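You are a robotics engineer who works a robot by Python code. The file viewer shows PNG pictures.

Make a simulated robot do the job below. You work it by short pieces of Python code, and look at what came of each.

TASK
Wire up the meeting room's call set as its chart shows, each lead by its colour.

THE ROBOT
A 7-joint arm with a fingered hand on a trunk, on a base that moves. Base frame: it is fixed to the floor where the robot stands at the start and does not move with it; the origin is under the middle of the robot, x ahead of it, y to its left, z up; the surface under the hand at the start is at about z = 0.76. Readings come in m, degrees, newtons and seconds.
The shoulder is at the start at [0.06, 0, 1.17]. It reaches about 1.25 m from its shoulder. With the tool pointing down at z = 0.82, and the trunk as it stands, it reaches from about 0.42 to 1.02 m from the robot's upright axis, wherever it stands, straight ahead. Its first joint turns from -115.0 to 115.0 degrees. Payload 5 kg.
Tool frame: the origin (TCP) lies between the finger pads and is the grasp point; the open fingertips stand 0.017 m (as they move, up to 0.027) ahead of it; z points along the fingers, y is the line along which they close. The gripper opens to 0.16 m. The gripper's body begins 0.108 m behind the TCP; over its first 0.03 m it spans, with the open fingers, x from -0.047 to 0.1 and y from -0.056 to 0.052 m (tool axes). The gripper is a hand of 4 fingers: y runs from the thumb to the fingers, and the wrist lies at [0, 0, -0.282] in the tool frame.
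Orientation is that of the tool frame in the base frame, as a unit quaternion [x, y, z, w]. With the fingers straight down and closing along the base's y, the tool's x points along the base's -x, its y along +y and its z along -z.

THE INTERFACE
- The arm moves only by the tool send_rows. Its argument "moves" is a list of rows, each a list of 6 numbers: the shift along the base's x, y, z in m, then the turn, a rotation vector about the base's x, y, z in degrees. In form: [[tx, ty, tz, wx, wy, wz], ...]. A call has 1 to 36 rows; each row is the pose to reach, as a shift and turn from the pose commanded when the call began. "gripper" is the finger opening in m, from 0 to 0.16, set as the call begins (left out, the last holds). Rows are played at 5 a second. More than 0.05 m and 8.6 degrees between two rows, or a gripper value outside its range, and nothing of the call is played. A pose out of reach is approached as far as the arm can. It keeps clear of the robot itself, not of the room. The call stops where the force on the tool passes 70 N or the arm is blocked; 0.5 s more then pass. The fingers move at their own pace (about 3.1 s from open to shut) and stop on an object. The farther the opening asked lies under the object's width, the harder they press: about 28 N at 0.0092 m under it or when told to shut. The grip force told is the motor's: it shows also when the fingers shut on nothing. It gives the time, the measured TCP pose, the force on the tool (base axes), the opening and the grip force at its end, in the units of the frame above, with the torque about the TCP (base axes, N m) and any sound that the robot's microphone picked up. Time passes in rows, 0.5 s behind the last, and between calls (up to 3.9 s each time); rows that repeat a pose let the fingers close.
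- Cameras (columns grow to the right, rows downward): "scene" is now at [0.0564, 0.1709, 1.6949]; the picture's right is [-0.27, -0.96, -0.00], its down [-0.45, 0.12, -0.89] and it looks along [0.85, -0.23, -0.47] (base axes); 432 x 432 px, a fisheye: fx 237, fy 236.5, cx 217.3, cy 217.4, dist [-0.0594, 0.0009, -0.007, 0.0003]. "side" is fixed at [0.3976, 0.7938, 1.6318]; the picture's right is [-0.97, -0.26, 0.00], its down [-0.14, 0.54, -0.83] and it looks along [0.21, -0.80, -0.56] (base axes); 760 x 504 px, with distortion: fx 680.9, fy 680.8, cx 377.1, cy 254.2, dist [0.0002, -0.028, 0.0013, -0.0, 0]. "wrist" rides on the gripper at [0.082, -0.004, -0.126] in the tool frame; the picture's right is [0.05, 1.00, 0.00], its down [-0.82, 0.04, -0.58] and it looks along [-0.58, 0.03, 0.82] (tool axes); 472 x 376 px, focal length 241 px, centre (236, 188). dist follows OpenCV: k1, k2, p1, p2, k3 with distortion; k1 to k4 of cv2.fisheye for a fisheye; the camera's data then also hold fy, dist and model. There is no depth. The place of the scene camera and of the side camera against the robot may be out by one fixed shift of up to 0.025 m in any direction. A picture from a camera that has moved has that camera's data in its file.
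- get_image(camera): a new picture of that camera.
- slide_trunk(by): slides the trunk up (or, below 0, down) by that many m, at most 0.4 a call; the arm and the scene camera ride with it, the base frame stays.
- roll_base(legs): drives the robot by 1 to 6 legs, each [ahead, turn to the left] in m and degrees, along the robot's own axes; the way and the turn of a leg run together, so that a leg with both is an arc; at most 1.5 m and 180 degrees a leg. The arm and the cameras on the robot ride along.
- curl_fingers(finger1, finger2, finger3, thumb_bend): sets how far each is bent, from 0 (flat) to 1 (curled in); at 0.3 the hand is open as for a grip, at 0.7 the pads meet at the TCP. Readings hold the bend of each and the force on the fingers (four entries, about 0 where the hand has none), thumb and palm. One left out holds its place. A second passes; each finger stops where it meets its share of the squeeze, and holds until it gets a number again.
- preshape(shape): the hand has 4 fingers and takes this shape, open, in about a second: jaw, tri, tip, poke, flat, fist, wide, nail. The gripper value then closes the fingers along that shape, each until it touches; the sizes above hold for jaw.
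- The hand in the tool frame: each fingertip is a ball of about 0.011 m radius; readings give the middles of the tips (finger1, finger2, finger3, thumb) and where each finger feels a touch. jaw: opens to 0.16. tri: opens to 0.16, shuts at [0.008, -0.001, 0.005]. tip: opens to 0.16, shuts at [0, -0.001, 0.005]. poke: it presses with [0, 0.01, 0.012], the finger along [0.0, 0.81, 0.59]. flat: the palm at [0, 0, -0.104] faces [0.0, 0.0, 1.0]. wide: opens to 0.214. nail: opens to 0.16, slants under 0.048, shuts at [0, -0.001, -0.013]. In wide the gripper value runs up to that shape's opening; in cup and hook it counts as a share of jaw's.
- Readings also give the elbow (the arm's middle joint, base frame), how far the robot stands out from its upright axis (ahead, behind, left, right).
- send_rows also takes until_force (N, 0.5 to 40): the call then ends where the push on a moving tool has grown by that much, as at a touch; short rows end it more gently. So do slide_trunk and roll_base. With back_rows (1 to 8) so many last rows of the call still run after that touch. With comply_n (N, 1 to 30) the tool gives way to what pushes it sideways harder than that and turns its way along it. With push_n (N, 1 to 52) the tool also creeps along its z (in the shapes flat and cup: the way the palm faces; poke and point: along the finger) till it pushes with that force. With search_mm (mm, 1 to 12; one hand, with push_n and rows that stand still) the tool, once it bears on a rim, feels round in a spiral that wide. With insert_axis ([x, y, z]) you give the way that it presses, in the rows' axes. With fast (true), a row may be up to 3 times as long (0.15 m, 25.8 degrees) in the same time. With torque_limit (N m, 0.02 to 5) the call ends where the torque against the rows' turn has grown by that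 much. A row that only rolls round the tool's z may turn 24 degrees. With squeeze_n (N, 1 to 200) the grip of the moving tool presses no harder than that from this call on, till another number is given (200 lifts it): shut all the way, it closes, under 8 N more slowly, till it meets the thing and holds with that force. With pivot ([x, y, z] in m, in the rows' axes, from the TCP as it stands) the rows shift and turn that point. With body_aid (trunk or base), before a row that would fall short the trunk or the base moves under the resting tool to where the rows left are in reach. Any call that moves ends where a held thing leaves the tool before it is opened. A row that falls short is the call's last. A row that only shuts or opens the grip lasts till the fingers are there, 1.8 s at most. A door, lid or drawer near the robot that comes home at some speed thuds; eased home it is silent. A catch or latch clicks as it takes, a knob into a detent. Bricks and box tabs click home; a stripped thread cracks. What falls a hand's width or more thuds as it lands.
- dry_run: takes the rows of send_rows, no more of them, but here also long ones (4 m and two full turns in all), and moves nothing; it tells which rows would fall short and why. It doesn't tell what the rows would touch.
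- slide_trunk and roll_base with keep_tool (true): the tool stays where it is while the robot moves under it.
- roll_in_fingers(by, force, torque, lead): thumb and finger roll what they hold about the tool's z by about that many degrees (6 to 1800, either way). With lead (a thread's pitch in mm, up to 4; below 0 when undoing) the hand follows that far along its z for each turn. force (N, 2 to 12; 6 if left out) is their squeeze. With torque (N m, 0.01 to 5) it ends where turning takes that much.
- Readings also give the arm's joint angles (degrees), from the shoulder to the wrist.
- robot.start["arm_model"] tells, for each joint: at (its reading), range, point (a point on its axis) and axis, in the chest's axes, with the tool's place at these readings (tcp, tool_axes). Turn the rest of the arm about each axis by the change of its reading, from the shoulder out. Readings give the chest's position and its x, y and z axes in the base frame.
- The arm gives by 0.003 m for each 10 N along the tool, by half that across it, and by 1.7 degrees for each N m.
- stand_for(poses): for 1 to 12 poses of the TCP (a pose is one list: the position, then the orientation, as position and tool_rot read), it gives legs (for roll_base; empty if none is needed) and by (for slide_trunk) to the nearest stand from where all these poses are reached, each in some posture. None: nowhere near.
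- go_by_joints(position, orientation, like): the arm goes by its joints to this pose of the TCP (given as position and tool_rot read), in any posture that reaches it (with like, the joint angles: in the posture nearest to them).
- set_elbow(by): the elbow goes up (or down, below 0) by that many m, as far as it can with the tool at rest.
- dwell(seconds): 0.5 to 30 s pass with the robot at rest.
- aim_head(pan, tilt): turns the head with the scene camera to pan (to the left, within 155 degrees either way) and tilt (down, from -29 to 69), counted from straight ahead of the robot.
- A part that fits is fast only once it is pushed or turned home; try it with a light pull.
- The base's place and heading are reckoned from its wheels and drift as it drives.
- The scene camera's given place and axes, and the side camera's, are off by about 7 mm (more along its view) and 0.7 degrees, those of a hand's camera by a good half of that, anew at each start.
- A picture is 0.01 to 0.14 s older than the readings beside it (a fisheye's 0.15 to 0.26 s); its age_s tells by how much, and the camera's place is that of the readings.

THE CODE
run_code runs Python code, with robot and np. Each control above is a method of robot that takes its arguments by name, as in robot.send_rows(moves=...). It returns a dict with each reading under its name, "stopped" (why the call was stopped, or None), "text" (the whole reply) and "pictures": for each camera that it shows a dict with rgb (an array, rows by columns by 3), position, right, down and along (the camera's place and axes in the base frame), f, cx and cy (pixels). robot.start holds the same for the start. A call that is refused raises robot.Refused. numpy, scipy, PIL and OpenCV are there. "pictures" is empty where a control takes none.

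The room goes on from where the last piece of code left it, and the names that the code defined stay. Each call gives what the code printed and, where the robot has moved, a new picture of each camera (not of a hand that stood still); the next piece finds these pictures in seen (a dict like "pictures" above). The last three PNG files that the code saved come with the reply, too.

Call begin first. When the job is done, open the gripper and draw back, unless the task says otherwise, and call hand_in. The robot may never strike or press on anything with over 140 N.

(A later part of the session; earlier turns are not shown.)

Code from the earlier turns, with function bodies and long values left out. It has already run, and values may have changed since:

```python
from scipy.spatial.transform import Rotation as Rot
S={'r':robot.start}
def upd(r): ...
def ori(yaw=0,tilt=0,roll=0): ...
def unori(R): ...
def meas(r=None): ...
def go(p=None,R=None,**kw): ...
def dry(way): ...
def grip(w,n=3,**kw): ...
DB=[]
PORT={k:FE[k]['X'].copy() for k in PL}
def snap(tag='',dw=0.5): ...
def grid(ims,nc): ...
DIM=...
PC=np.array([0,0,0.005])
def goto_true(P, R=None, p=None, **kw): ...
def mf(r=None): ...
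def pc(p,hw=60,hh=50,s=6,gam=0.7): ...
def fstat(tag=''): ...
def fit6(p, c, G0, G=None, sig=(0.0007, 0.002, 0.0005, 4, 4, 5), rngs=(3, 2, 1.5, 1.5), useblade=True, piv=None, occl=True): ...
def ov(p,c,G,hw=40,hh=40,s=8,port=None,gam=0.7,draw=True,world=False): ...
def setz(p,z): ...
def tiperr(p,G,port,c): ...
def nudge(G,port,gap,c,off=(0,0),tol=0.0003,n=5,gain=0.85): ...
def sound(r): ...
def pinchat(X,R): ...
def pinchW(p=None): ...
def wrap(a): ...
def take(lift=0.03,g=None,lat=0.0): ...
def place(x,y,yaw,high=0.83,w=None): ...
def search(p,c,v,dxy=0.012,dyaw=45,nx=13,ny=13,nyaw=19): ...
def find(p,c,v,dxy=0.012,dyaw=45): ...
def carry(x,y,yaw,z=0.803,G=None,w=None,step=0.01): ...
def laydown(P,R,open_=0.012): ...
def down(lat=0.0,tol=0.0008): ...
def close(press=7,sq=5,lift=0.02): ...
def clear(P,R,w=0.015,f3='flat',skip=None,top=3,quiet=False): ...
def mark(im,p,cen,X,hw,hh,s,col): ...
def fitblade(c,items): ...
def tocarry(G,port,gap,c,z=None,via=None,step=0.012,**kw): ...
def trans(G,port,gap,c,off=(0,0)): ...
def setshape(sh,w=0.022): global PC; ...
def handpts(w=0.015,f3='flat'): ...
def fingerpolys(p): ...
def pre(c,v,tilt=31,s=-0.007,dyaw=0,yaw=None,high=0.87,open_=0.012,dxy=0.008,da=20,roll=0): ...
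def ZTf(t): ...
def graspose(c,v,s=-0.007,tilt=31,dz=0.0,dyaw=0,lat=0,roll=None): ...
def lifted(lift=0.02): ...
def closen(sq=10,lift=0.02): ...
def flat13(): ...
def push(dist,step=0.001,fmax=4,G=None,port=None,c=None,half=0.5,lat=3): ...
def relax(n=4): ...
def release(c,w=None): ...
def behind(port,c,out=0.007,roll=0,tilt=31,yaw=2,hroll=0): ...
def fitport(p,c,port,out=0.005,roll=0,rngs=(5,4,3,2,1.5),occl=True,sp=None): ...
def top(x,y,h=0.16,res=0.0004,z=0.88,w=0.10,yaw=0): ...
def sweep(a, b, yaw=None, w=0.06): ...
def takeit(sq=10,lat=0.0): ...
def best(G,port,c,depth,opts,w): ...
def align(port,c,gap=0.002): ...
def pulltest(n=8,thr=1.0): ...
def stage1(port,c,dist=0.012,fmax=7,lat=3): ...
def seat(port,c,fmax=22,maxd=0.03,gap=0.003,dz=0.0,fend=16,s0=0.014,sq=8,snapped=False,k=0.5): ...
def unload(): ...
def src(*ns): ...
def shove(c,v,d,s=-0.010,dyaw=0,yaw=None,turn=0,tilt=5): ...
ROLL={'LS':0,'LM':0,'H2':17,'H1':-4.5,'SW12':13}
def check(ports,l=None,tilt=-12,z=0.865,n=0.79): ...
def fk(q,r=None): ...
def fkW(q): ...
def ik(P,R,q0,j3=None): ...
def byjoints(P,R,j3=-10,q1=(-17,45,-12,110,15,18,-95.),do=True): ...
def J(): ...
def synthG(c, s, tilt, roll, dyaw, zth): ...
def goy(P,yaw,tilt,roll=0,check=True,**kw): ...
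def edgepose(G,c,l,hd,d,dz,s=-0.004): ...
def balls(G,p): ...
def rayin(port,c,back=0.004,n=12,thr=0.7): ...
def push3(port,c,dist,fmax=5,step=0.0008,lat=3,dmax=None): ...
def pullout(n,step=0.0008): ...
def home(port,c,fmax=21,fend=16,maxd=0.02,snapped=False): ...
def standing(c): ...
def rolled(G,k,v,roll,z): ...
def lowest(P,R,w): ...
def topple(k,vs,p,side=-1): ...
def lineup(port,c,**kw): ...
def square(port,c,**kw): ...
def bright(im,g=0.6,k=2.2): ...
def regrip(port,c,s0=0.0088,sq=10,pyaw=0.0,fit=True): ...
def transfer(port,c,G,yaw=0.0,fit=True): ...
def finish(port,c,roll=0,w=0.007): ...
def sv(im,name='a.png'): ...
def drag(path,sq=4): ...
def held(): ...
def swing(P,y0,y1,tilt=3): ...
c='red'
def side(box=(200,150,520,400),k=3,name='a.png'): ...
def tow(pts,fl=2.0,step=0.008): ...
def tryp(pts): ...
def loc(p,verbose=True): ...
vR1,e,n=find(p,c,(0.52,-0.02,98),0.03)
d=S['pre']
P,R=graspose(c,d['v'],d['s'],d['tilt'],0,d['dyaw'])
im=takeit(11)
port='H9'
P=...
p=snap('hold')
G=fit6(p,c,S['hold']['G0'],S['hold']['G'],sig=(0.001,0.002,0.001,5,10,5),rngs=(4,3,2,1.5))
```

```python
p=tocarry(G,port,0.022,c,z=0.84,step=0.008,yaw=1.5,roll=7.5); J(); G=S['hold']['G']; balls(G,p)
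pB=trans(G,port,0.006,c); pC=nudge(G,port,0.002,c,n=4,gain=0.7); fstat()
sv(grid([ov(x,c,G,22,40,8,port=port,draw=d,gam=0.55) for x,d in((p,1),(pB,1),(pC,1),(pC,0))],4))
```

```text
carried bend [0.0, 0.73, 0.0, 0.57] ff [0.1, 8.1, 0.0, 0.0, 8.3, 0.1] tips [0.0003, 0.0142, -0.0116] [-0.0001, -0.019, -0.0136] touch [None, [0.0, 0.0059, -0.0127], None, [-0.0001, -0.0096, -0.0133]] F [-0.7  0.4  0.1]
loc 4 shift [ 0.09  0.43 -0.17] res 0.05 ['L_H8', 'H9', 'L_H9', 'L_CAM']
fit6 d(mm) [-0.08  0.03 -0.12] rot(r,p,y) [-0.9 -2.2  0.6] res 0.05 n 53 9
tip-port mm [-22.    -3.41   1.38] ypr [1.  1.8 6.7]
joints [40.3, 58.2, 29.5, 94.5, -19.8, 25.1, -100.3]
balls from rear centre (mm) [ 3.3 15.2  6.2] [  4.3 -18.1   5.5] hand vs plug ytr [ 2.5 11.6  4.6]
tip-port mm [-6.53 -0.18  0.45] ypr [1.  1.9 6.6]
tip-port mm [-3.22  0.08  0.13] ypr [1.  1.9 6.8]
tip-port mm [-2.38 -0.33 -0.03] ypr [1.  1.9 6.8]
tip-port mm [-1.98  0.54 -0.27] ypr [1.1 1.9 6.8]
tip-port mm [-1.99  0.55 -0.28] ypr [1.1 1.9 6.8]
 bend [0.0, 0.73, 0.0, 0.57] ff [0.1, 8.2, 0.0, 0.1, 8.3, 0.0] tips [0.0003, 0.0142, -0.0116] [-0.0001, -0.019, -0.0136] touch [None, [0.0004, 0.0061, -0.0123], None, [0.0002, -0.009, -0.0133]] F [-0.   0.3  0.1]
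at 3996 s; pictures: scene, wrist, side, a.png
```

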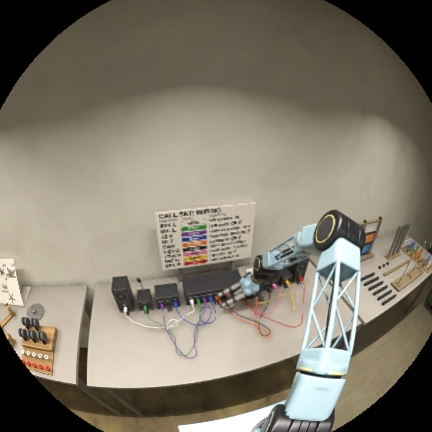

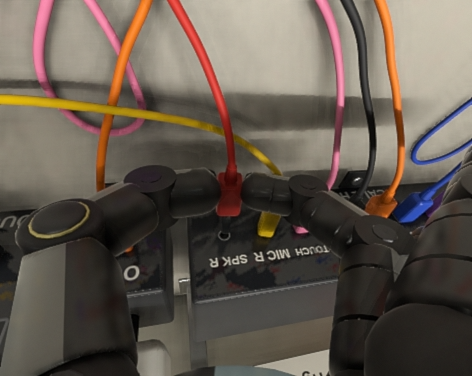

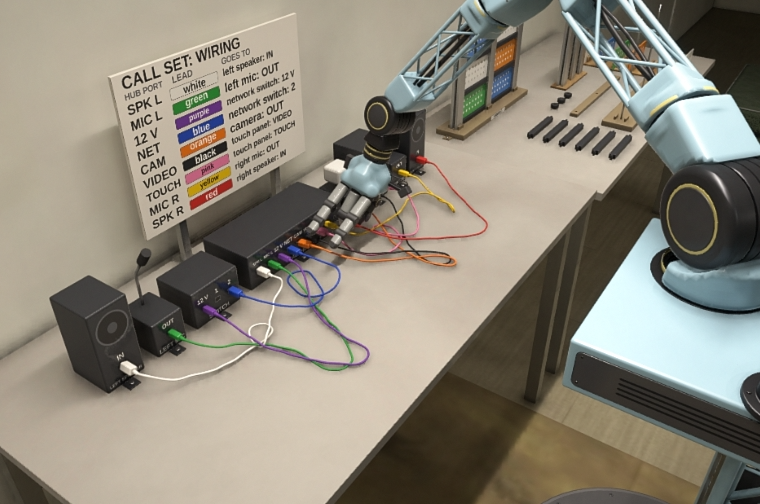

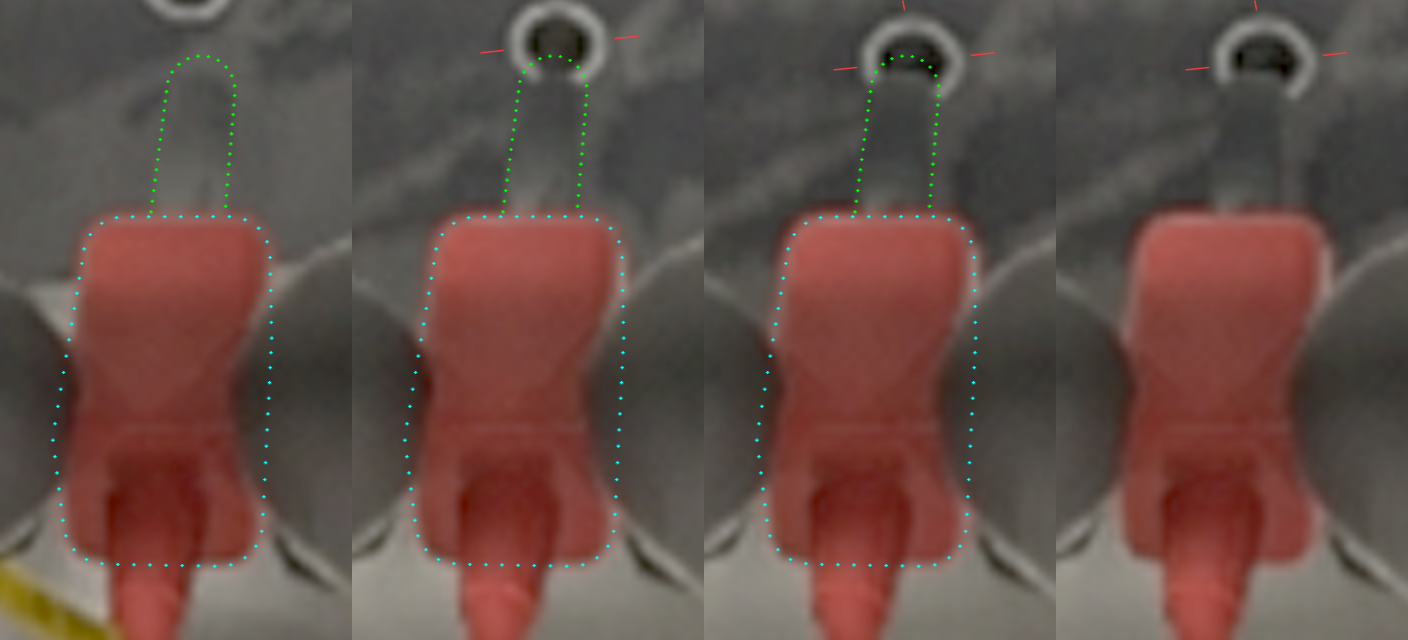

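```python
piv=G[1].inv().apply(PC-G[0]); R1_=G[1]*Rot.from_rotvec([0,1.7,0],degrees=True); G=(G[0]+G[1].apply(piv)-R1_.apply(piv),R1_); S['hold']['G']=G
tiperr(DB[-1],G,port,c); pC=nudge(G,port,0.002,c,n=3,gain=0.7)
im0=ov(pC,c,G,22,32,8,port=port,gam=0.55)
e,im=push3(port,c,0.022,fmax=6,dmax=17.5,step=0.0012); sv(np.hstack([im0,im]))
```

```text
tip-port mm [-2.15  0.74 -1.86] ypr [1.3 0.2 6.8]
tip-port mm [-1.86 -0.18 -0.3 ] ypr [1.2 0.2 6.7]
-0.6:[0.3 -0.3 -0.4] f2 8.2 th 8.4 | -0.5:[0.0 -0.0 0.0] f2 8.2 th 8.2 | 2.2:[-0.0 0.1 -0.0] f2 8.2 th 8.2 | 3.8:[0.2 0.0 -0.1] f2 8.2 th 8.2 | 3.6:[-0.5 0.3 0.2] f2 8.2 th 8.3 | 6.1:[0.2 -0.1 -0.4] f2 8.3 th 8.3 | 6.0:[-0.1 0.1 -0.2] f2 8.3 th 8.3 | 7.8:[-0.0 0.1 -0.3] f2 8.4 th 8.4 | 9.0:[-0.1 -0.2 -0.2] f2 8.3 th 8.3 | 9.8:[-0.3 0.2 -0.0] f2 8.4 th 8.4 | 9.2:[-2.4 0.2 -0.4] f2 8.6 th 8.2 | 9.5:[-3.2 0.5 -0.2] f2 8.8 th 8.3 | 11.9:[-5.8 0.1 -0.1] f2 9.0 th 8.7 | 12.8:[-7.4 0.8 -0.4] f2 9.3 th 8.5
tip-port mm [12.55 -0.06  0.68] ypr [1.2 0.3 6.8]
 bend [0.0, 0.73, 0.0, 0.57] ff [0.1, 9.2, 0.0, 0.0, 8.6, 0.1] tips [0.0003, 0.0142, -0.0116] [-0.0001, -0.019, -0.0136] touch [None, [-0.0001, 0.0059, -0.0129], None, [0.0, -0.0096, -0.0141]] F [-7.1  0.2 -0.4]
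at 4013 s; pictures: scene, wrist, side, a.png
```

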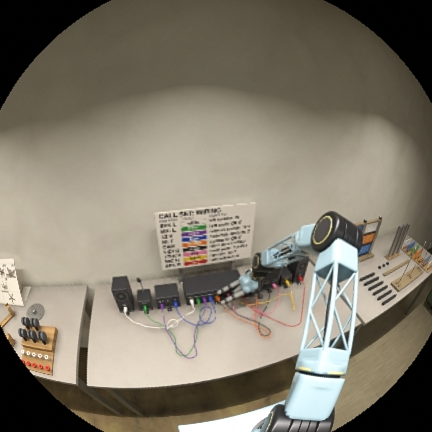

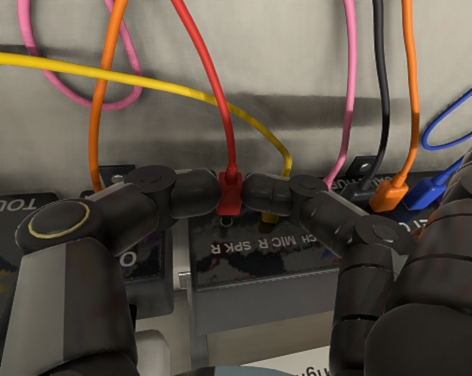

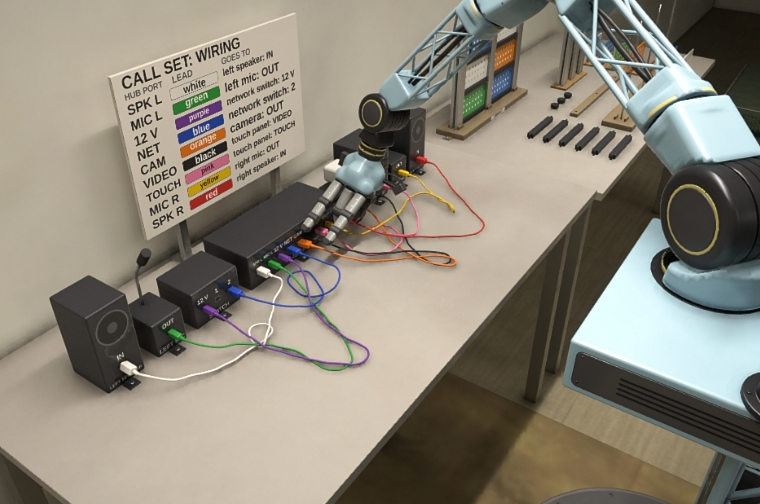

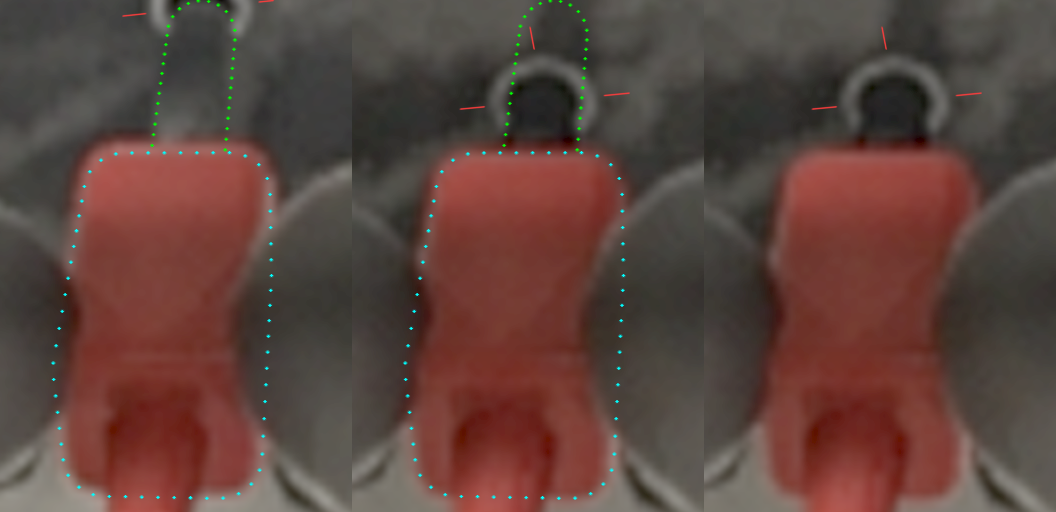

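```python
ok=pulltest(10,0.8); print(ok)
release(c,DIM[c][1]+0.006)
im=behind(port,c,0.018,7); sv(im); J()
R=S['beh']['R']; clear(pinchat(PORT[port]+[-0.038,0,0],R),R,0.003,skip=port,top=3)
```

```text
pull [np.float64(-5.5), np.float64(-2.7), np.float64(-1.8), np.float64(-0.8), np.float64(1.4)]
True
open bend [0.0, 0.7, 0.0, 0.55] ff [0.0, 0.0, 0.1, 0.1, 0.0, 0.0] tips [0.0, 0.0211, -0.0112] [0.0002, -0.0238, -0.0139] touch None F [-0.3 -0.4  0.1]
loc 8 shift [ 0.65  0.12 -0.05] res 0.05 ['L_H4', 'L_H8', 'L_H9', 'L_TPV', 'N3_-1', 'N3_1', 'N4_1', 'N5_1']
fitport H9 out mm 17.4 roll 6.7 pitch 1.8 yaw 1.1 res 0.06 66
joints [28.0, 48.3, 12.9, 110.0, -19.7, -7.2, -93.5]
clearance mm [('relH8:f2', np.float64(-0.4)), ('plugH8:f2', np.float64(5.1)), ('plugH5:f3', np.float64(15.1))]
at 4034 s; pictures: scene, wrist, side, a.png
```

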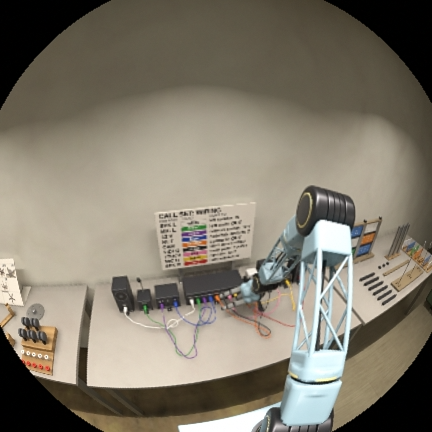

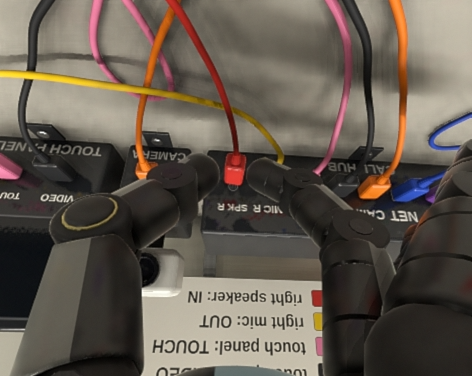

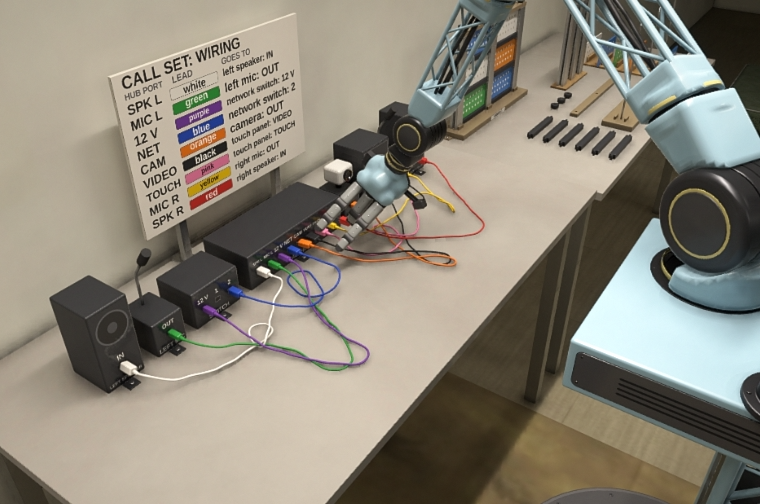

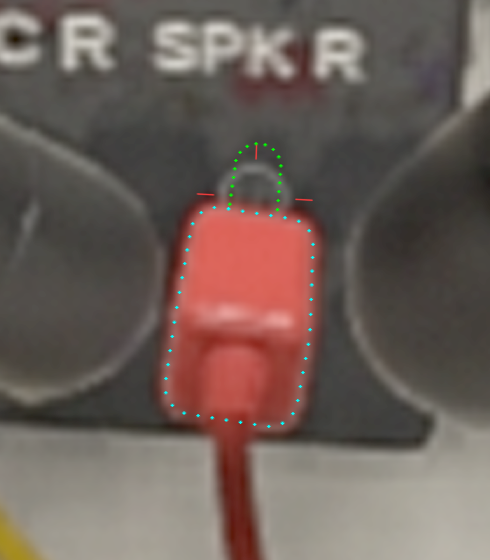

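```python
sn,im=seat(port,c,maxd=0.042); print(sn); sv(im)
if sn:
    im=finish(port,c,7,w=0.006); ROLL['H9']=7; sv(im,'b.png')
```

```text
clearance mm [('relH8:f2', np.float64(0.3)), ('plugH8:f2', np.float64(6.8))]
on relief bend [0.14, 0.7, 0.16, 0.7] ff [0.0, 3.4, 0.1, 0.0, 3.4, 0.0] tips [0.0001, 0.0106, 0.0073] [-0.0006, -0.0143, 0.0041] touch [None, [-0.002, 0.0014, 0.0079], None, [-0.0032, -0.0037, 0.0076]] F [-0.4  0.1  0.1]
flat bend [0.0, 0.7, 0.0, 0.7] ff [0.1, 3.5, 0.0, 0.1, 3.5, 0.0] tips [0.0001, 0.0106, 0.0073] [-0.0006, -0.0143, 0.0041] touch [None, [-0.0022, 0.002, 0.0072], None, [-0.0031, -0.004, 0.0067]] F [-1.1  0.  -0.1]
start [-59.7  -0.9  -1.4] [-0.8  0.5  0. ]
-59:[-3.0 -0.0 0.1] | -59:[-4.7 0.1 -0.1] | -58:[-2.9 0.1 -0.1] | -55:[-2.8 -0.0 -0.2] | -54:[-4.0 0.5 -0.2] | -54:[-4.9 0.5 -0.2] | -54:[-5.2 0.2 0.4] | -53:[-6.7 0.6 0.1] | -52:[-7.3 0.0 -0.2] | -51:[-9.1 0.4 -0.0] | -51:[-9.8 0.0 0.0] | -50:[-10.3 0.1 -0.2] | -49:[-11.4 0.1 -0.2] | -48:[-8.4 0.3 -0.3] | -46:[-8.6 -0.0 -0.4] | -45:[-8.7 0.0 0.2] | -45:[-9.2 -0.1 -0.4] | -44:[-8.2 0.1 -0.2] | -44:[-8.8 -0.0 -0.1] | -43:[-8.8 0.3 -0.5] | -40:[-9.1 0.2 -0.1]['heard: snap'] | -40:[-10.8 0.1 -0.8] | -39:[-12.9 0.3 -0.1] | -39:[-13.2 0.8 -0.3] | -39:[-14.7 1.0 -0.6] | -39:[-15.7 0.2 -0.1] | -38:[-18.4 -0.8 0.1]
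end bend [0.0, 0.7, 0.0, 0.69] ff [0.0, 7.7, 0.1, 0.0, 8.0, 0.1] tips [0.0001, 0.0095, 0.0075] [-0.0003, -0.0134, 0.0048] touch [None, [-0.0016, 0.0035, 0.0062], None, [-0.0018, -0.003, 0.0053]] F [-18.4  -0.8   0.1]
True
fitport H9 out mm -1.2 roll 3.2 pitch 0.7 yaw -0.7 res 0.09 75
at 4080 s; pictures: scene, wrist, side, a.png, b.png
```

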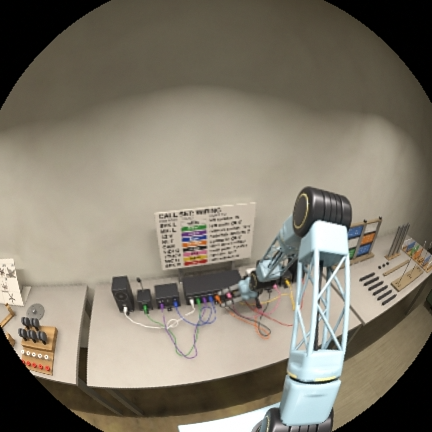

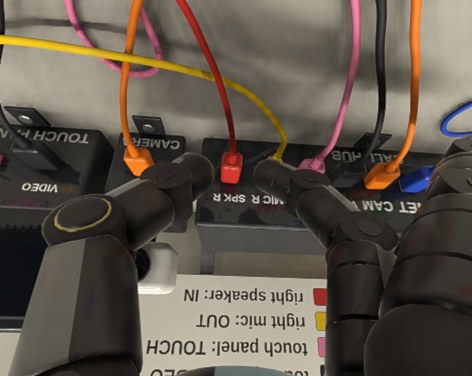

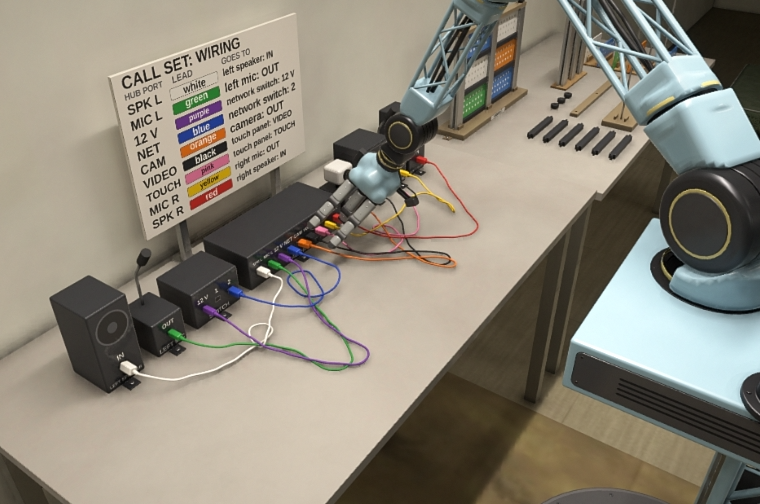

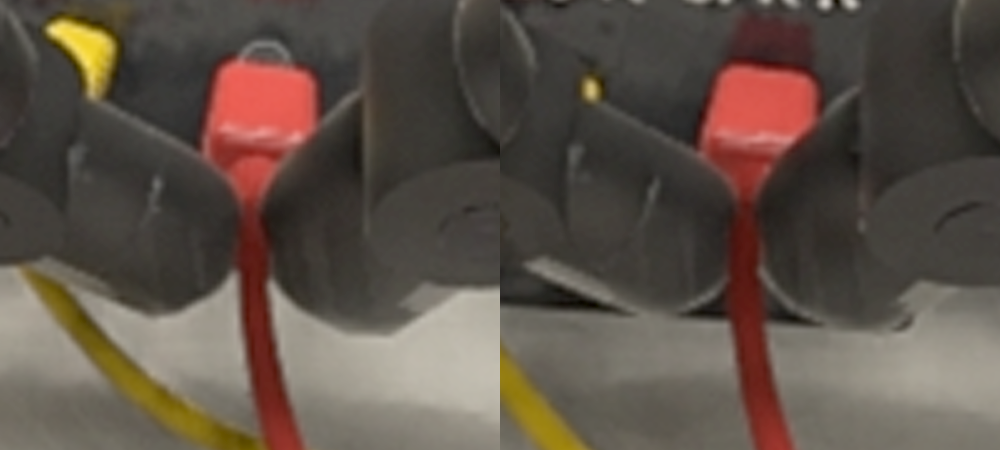

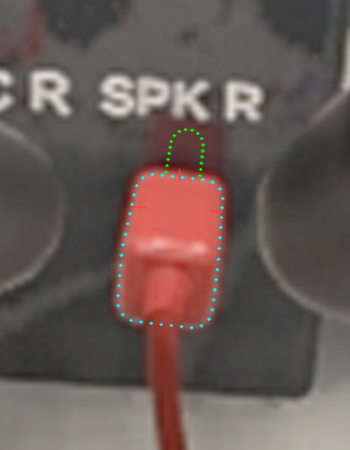

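```python
ROLL['H9']=4
go(S['cmd'][0]+[-0.03,0,0.04],step=0.012,quiet=True)
goy((0.76,-0.13,0.88),0,0,0,quiet=True); J()
a=check(['H7','H8','H9'],l=-0.13); J(); sv(a,'a.png')
a=check(['H4','H5','H6']); sv(a,'b.png')
a=check(['H1','H2','H3']); sv(a,'c.png')
```

```text
joints [19.8, 45.8, 12.9, 95.6, -14.8, 39.9, -89.4]
loc 2 shift [-1.02 -0.61 -0.3 ] res 0.03 ['L_H5', 'L_H8']
fitport H7 out mm 0.1 roll -3.4 pitch -0.2 yaw -0.2 res 0.16 76
fitport H8 out mm 0.1 roll 7.8 pitch -0.1 yaw -0.0 res 0.26 63
fitport H9 out mm -0.3 roll 5.7 pitch -0.1 yaw -0.3 res 0.13 76
joints [17.2, 55.1, 12.6, 78.9, -14.1, 59.3, -90.5]
loc 3 shift [-0.22 -1.25  0.1 ] res 0.05 ['L_H3', 'L_H4', 'L_H5']
fitport H4 out mm 0.6 roll 1.6 pitch -0.1 yaw -0.6 res 0.13 69
fitport H5 out mm 2.0 roll 1.6 pitch -0.2 yaw 9.6 res 0.15 77
fitport H6 out mm -0.2 roll -5.6 pitch 0.2 yaw 0.4 res 0.17 74
loc 3 shift [ 0.35 -0.34  0.19] res 0.05 ['L_H2', 'L_H3', 'L_H4']
fitport H1 out mm 0.2 roll -2.3 pitch 0.1 yaw 0.3 res 0.09 75
fitport H2 out mm 0.7 roll 16.1 pitch -0.2 yaw 0.2 res 0.14 63
fitport H3 out mm 0.6 roll 23.7 pitch -0.4 yaw -0.7 res 0.09 63
at 4087 s; pictures: scene, wrist, side, a.png, b.png, c.png
```

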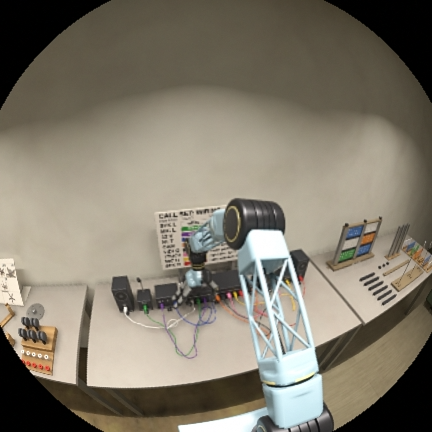

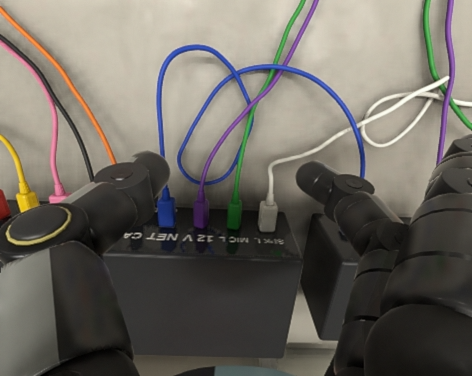

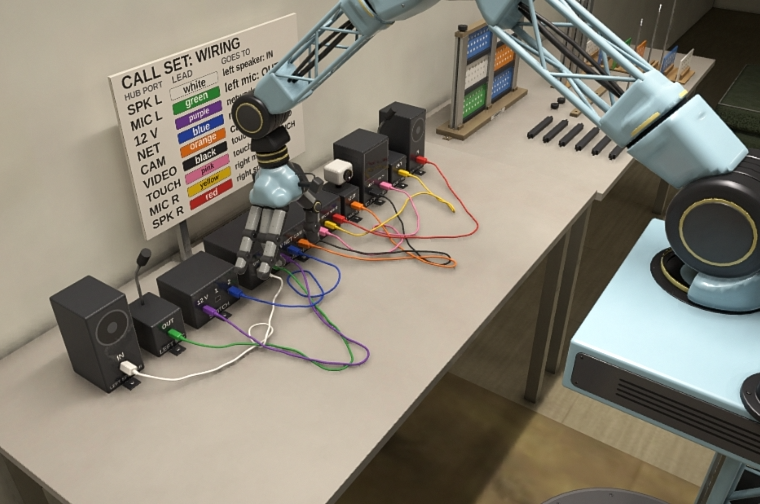

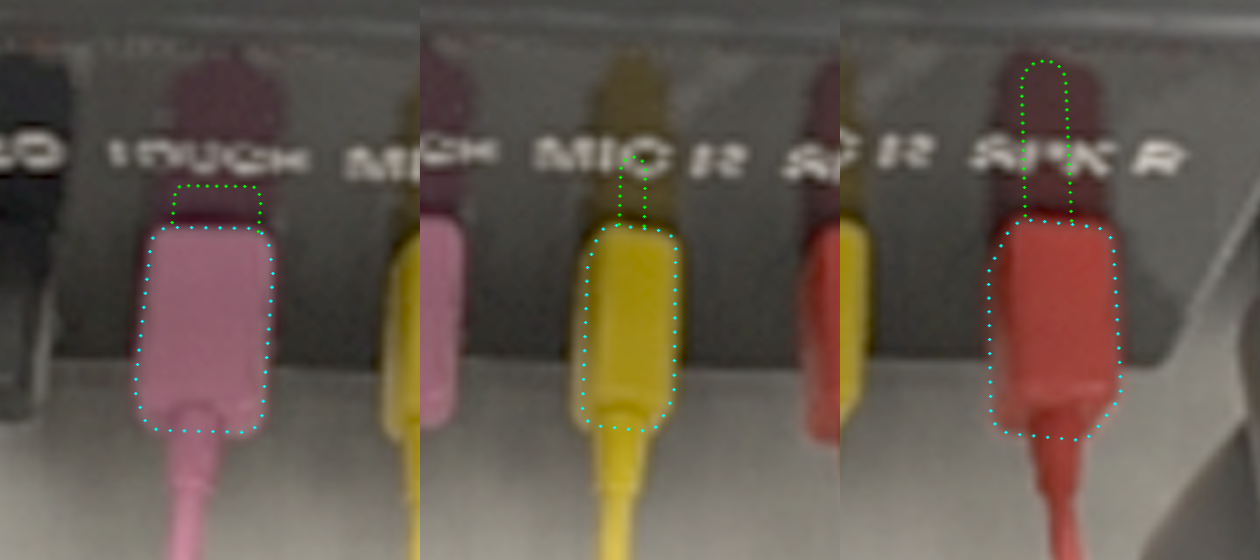

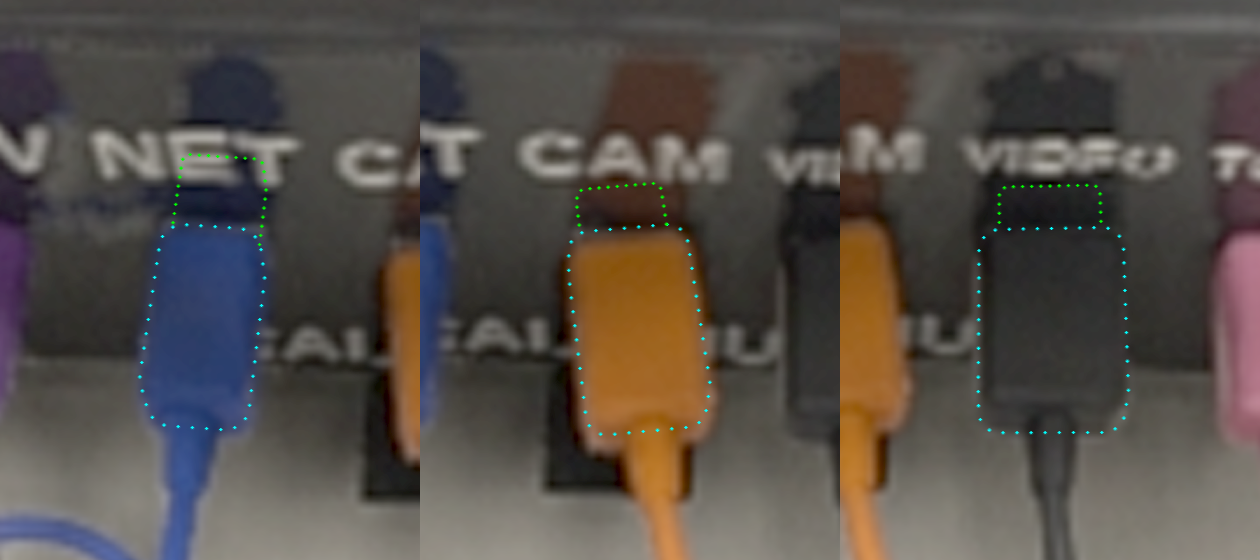

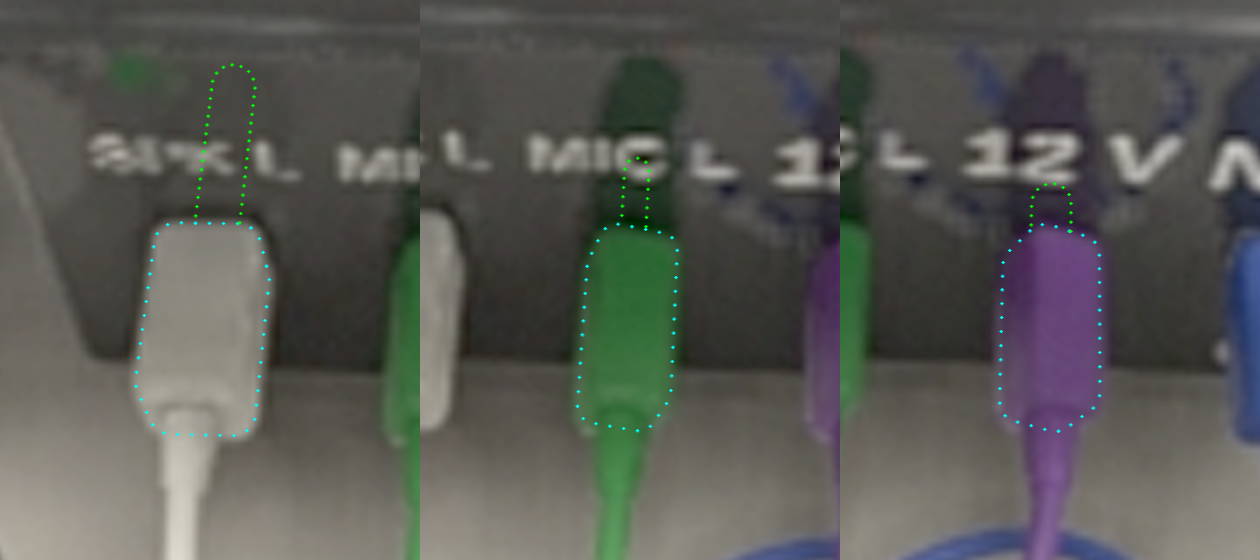

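```python
a=check(['SW2','SW12']); sv(a,'a.png')
try:
    b=check(['LM','LS'],tilt=-3,n=0.785,z=0.86); sv(b,'b.png')
except Exception as ex: print(ex)
J()
```

```text
loc 5 shift [0.05 0.34 0.26] res 0.03 ['L_SW12', 'L_SW1', 'L_SW2', 'N2_-1', 'N2_1']
fitport SW2 out mm 0.2 roll 0.4 pitch -0.3 yaw 1.9 res 0.17 70
fitport SW12 out mm 0.7 roll 16.2 pitch 0.0 yaw 0.2 res 0.16 61
loc 4 shift [0.07 1.21 0.84] res 0.04 ['L_LS', 'L_LM', 'N1_1', 'N2_-1']
fitport LM out mm 0.2 roll -6.2 pitch -0.2 yaw 2.1 res 0.19 60
fitport LS out mm 0.3 roll 21.4 pitch 0.2 yaw 0.3 res 0.11 72
joints [-18.1, 57.7, 14.3, 73.2, -13.5, 53.4, -55.6]
at 4091 s; pictures: scene, wrist, side, a.png, b.png
```

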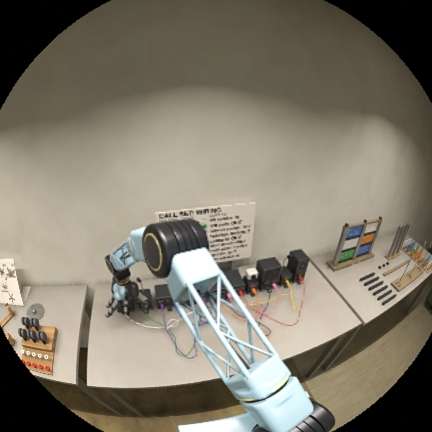

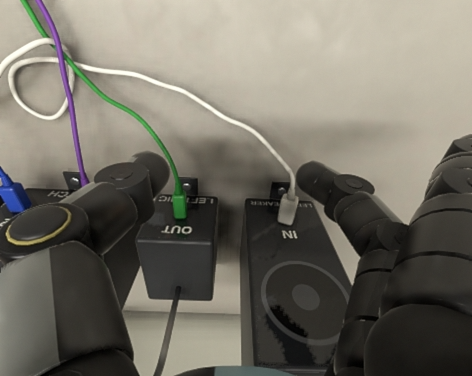

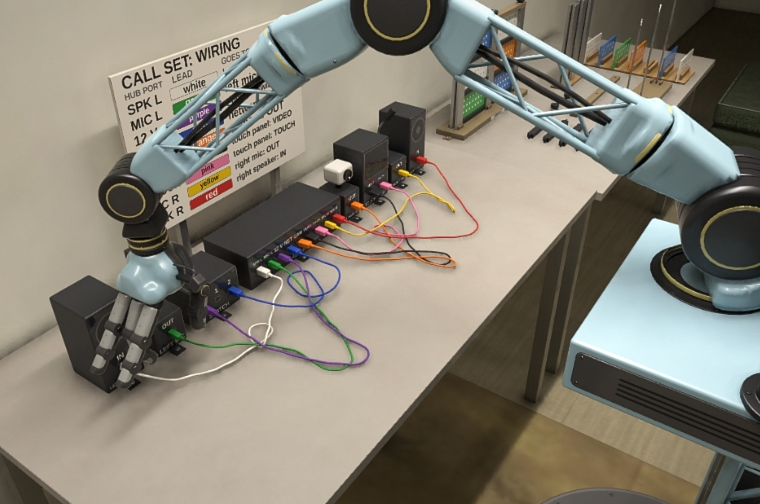

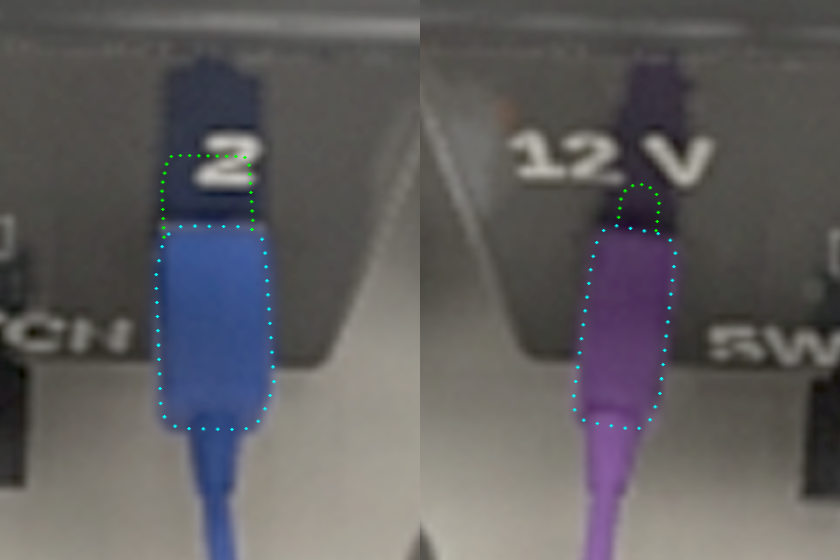

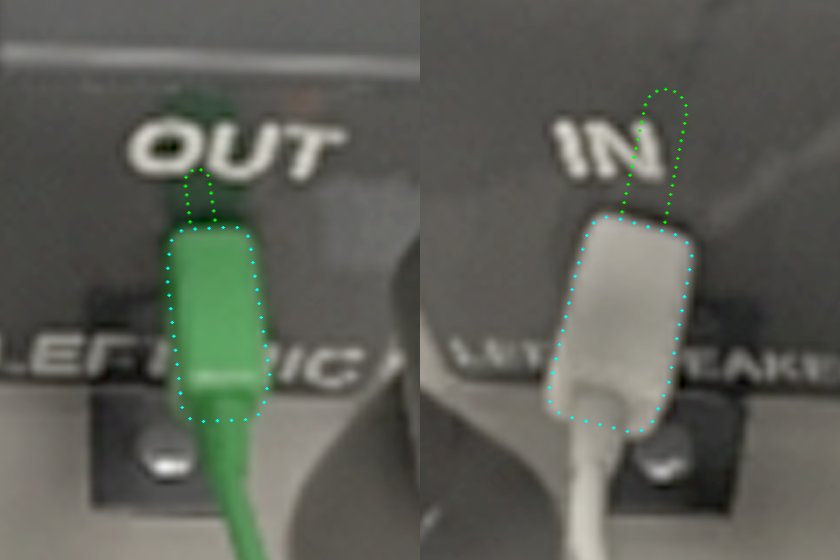

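```python
goy((0.74,S['cmd'][0][1],0.89),0,0,0,quiet=True); goy((0.74,-0.29,0.89),0,0,0,quiet=True)
for ports,l,nm in ((['CAM','TPV','TPT'],-0.315,'a.png'),(['RM','RS'],-0.50,'b.png')):
    print(clear(np.array([0.785,l,0.86]),ori(0,-3,0),0.08,f3='loose',quiet=True))
    a=check(ports,l=l,tilt=-3,n=0.785,z=0.86); sv(a,nm); J()
```

```text
36.5
loc 3 shift [-0.09  0.27 -0.3 ] res 0.02 ['L_CAM', 'L_TPV', 'L_TPT']
fitport CAM out mm -0.1 roll 1.0 pitch 0.1 yaw -0.8 res 0.24 74
fitport TPV out mm 0.9 roll -3.1 pitch 1.5 yaw -1.4 res 0.37 77
fitport TPT out mm 0.4 roll -3.4 pitch 0.3 yaw 0.8 res 0.25 75
joints [32.1, 55.5, 14.6, 78.2, -17.2, 50.9, -102.3]
33.5
loc 4 shift [-0.16  0.39 -0.05] res 0.07 ['L_RM', 'L_RS', 'N6_-1', 'N7_1']
fitport RM out mm -0.0 roll 2.9 pitch -0.0 yaw -0.9 res 0.14 61
fitport RS out mm -0.2 roll 3.1 pitch -0.0 yaw 0.0 res 0.14 73
joints [40.9, 66.3, 15.0, 54.9, -17.4, 62.8, -116.2]
at 4099 s; pictures: scene, wrist, side, a.png, b.png
```

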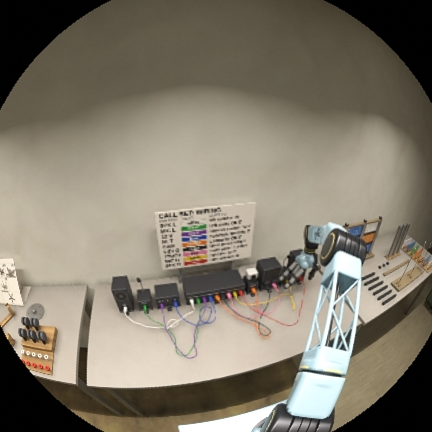

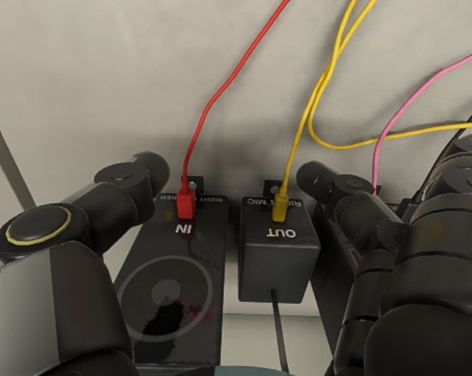

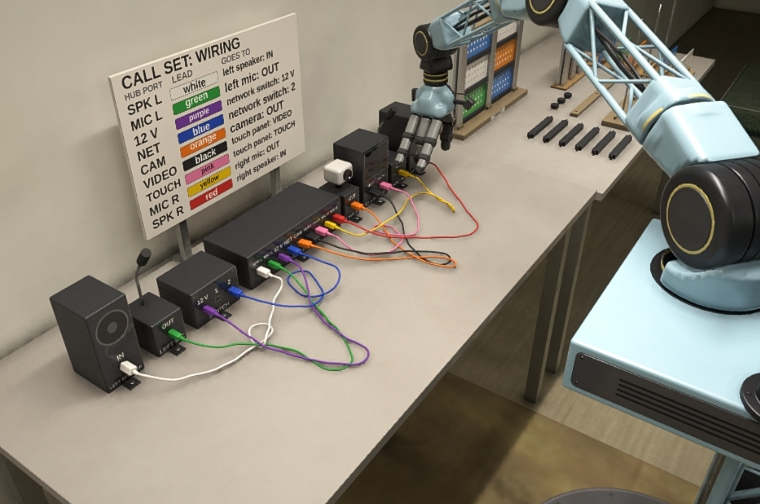

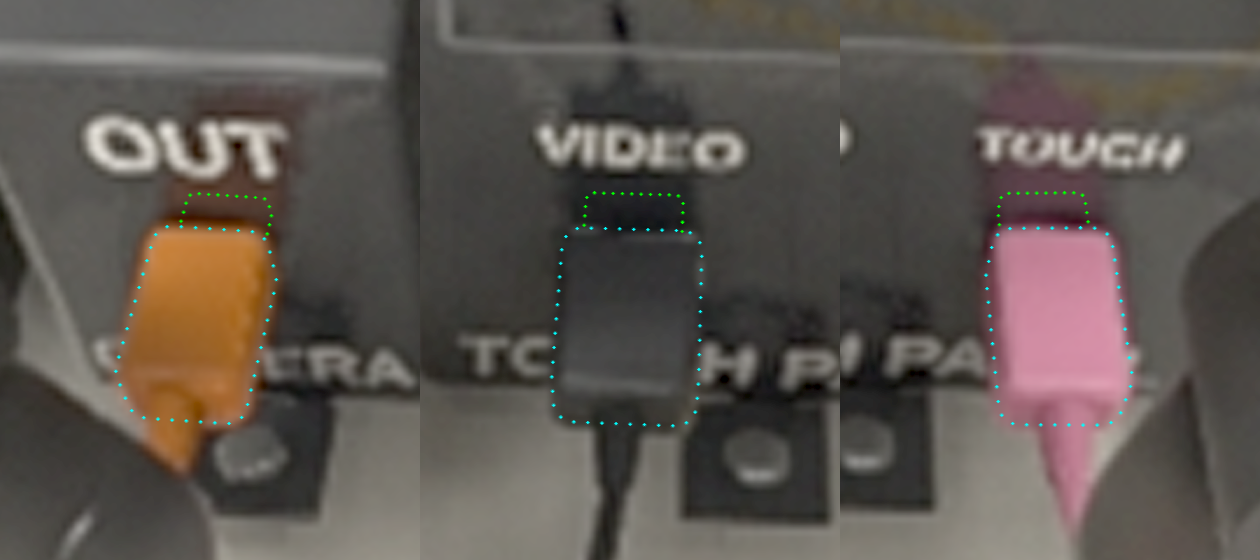

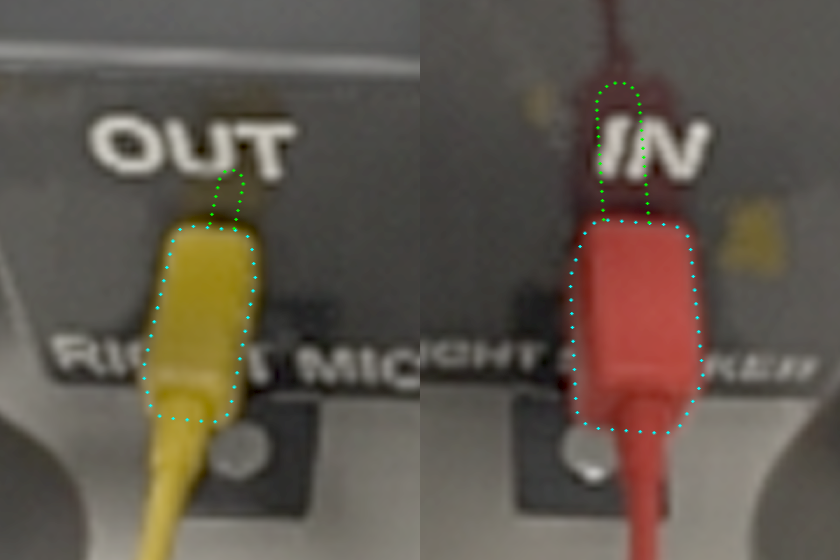

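```python
goy((0.74,-0.50,0.89),0,0,0,quiet=True); goy((0.75,-0.06,0.88),2,15,0,quiet=True,gripper=0.016); J()
port='H5'; c='orange'
im=behind(port,c,0.002,0); sv(im); J()
R=S['beh']['R']
for x,y,w in((-0.056,-0.008,0.007),(-0.052,-0.003,0.005),(-0.044,0,0.003),(-0.037,0,0.003)): clear(pinchat(PORT[port]+[x,y,0],R),R,w,skip=port,top=3)
```

```text
joints [13.9, 39.7, 9.9, 110.8, -16.1, 15.2, -84.4]
loc 5 shift [-0.24 -0.37 -0.31] res 0.03 ['L_H1', 'L_H5', 'L_H9', 'N3_-1', 'N3_1']
fitport H5 out mm 0.9 roll -0.2 pitch 1.5 yaw 10.7 res 0.27 70
joints [6.8, 46.7, 1.6, 111.4, -15.9, -9.4, -81.6]
clearance mm [('relH6:th', np.float64(4.2)), ('plugH6:th', np.float64(15.3)), ('relH4:f2', np.float64(15.6))]
clearance mm [('relH6:th', np.float64(4.0)), ('relH4:f2', np.float64(10.0)), ('plugH6:th', np.float64(11.7))]
clearance mm [('relH6:th', np.float64(2.2)), ('relH4:f2', np.float64(2.9)), ('plugH6:th', np.float64(5.3))]
clearance mm [('relH4:f2', np.float64(-0.7)), ('plugH6:th', np.float64(-0.5)), ('relH6:th', np.float64(0.2))]
at 4106 s; pictures: scene, wrist, side, a.png
```

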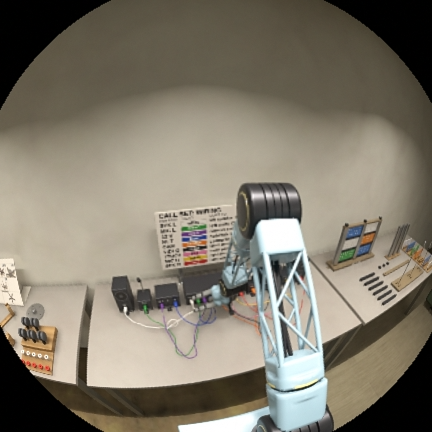

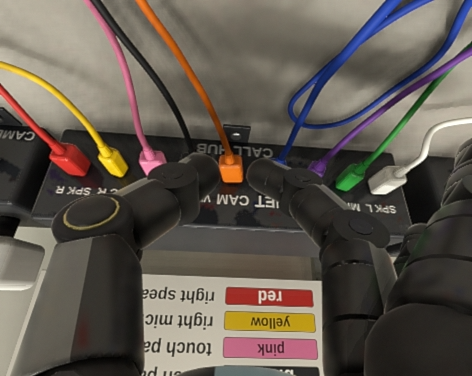

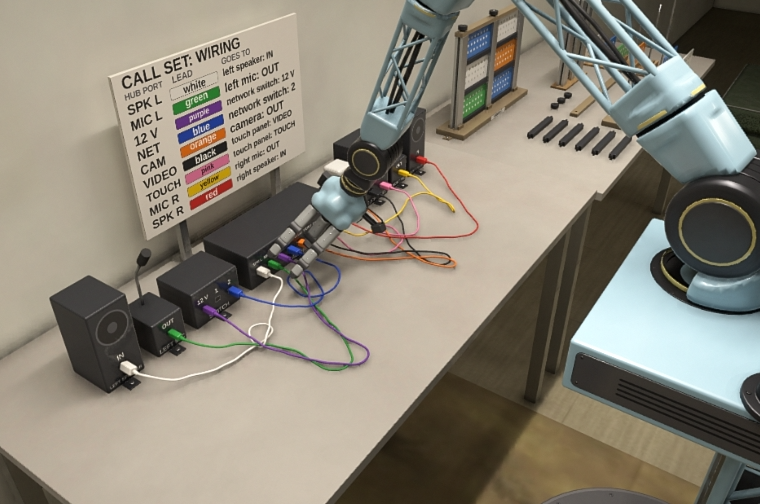

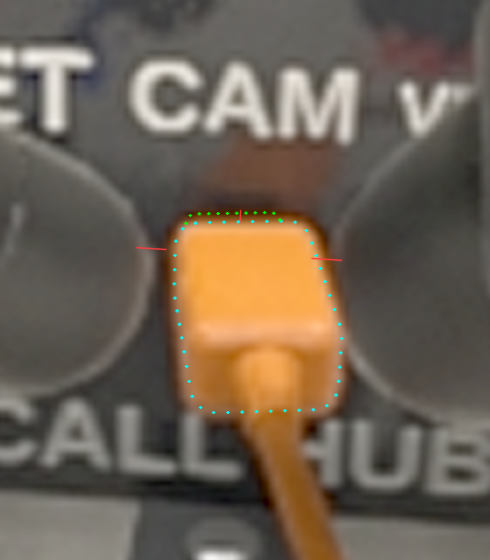

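```python
p=S['beh']['p']; R=S['beh']['R']
grip(0.008,2,squeeze_n=8)
def pinch_to(x,y,z,step=0.003,it=2):
    X=PORT[port]+np.array([x,y,z]); goto_true(pinchat(X,R),step=step,hold=2,p=DB[-1],quiet=True)
    for k in range(it):
        p=snap('str'); loc(p,False); e=pinchW(p)-X
        if abs(e).max()<0.0006 or k==it-1: break
        go(S['cmd'][0]-0.8*e,step=0.002,hold=2,quiet=True)
    print((x,y,z),'e',(e*1000).round(1),mf().round(1),S['r']['finger forces']); return p
p0=pinch_to(-0.053,-0.009,0.012,0.005); p1=pinch_to(-0.053,-0.009,-0.001)
grip(0.005,2)
p2=pinch_to(-0.047,-0.004,0,0.0015); p3=pinch_to(-0.044,0.0005,0,0.001)
sv(np.hstack([pc(x,45,45,4) for x in(p0,p1,p2,p3)]))
```

```text
(-0.053, -0.009, 0.012) e [ 0.3 -1.  -0.4] [ 0.4 -0.2 -0.2] [0.1, 0.0, 0.0, 0.0, 0.0, 0.0]
(-0.053, -0.009, -0.001) e [-0.   0.2 -0.2] [0.7 1.2 2.2] [0.0, 0.0, 0.0, 0.1, 0.1, 0.1]
(-0.047, -0.004, 0) e [ 0.6  0.1 -0.4] [-0.6  0.3  0.2] [0.0, 0.0, 0.0, 0.1, 0.1, 0.1]
(-0.044, 0.0005, 0) e [-0.5 -0.   0.4] [-0.7 -0.5 -0.4] [0.0, 0.0, 0.0, 0.0, 0.0, 0.0]
at 4122 s; pictures: scene, wrist, side, a.png
```

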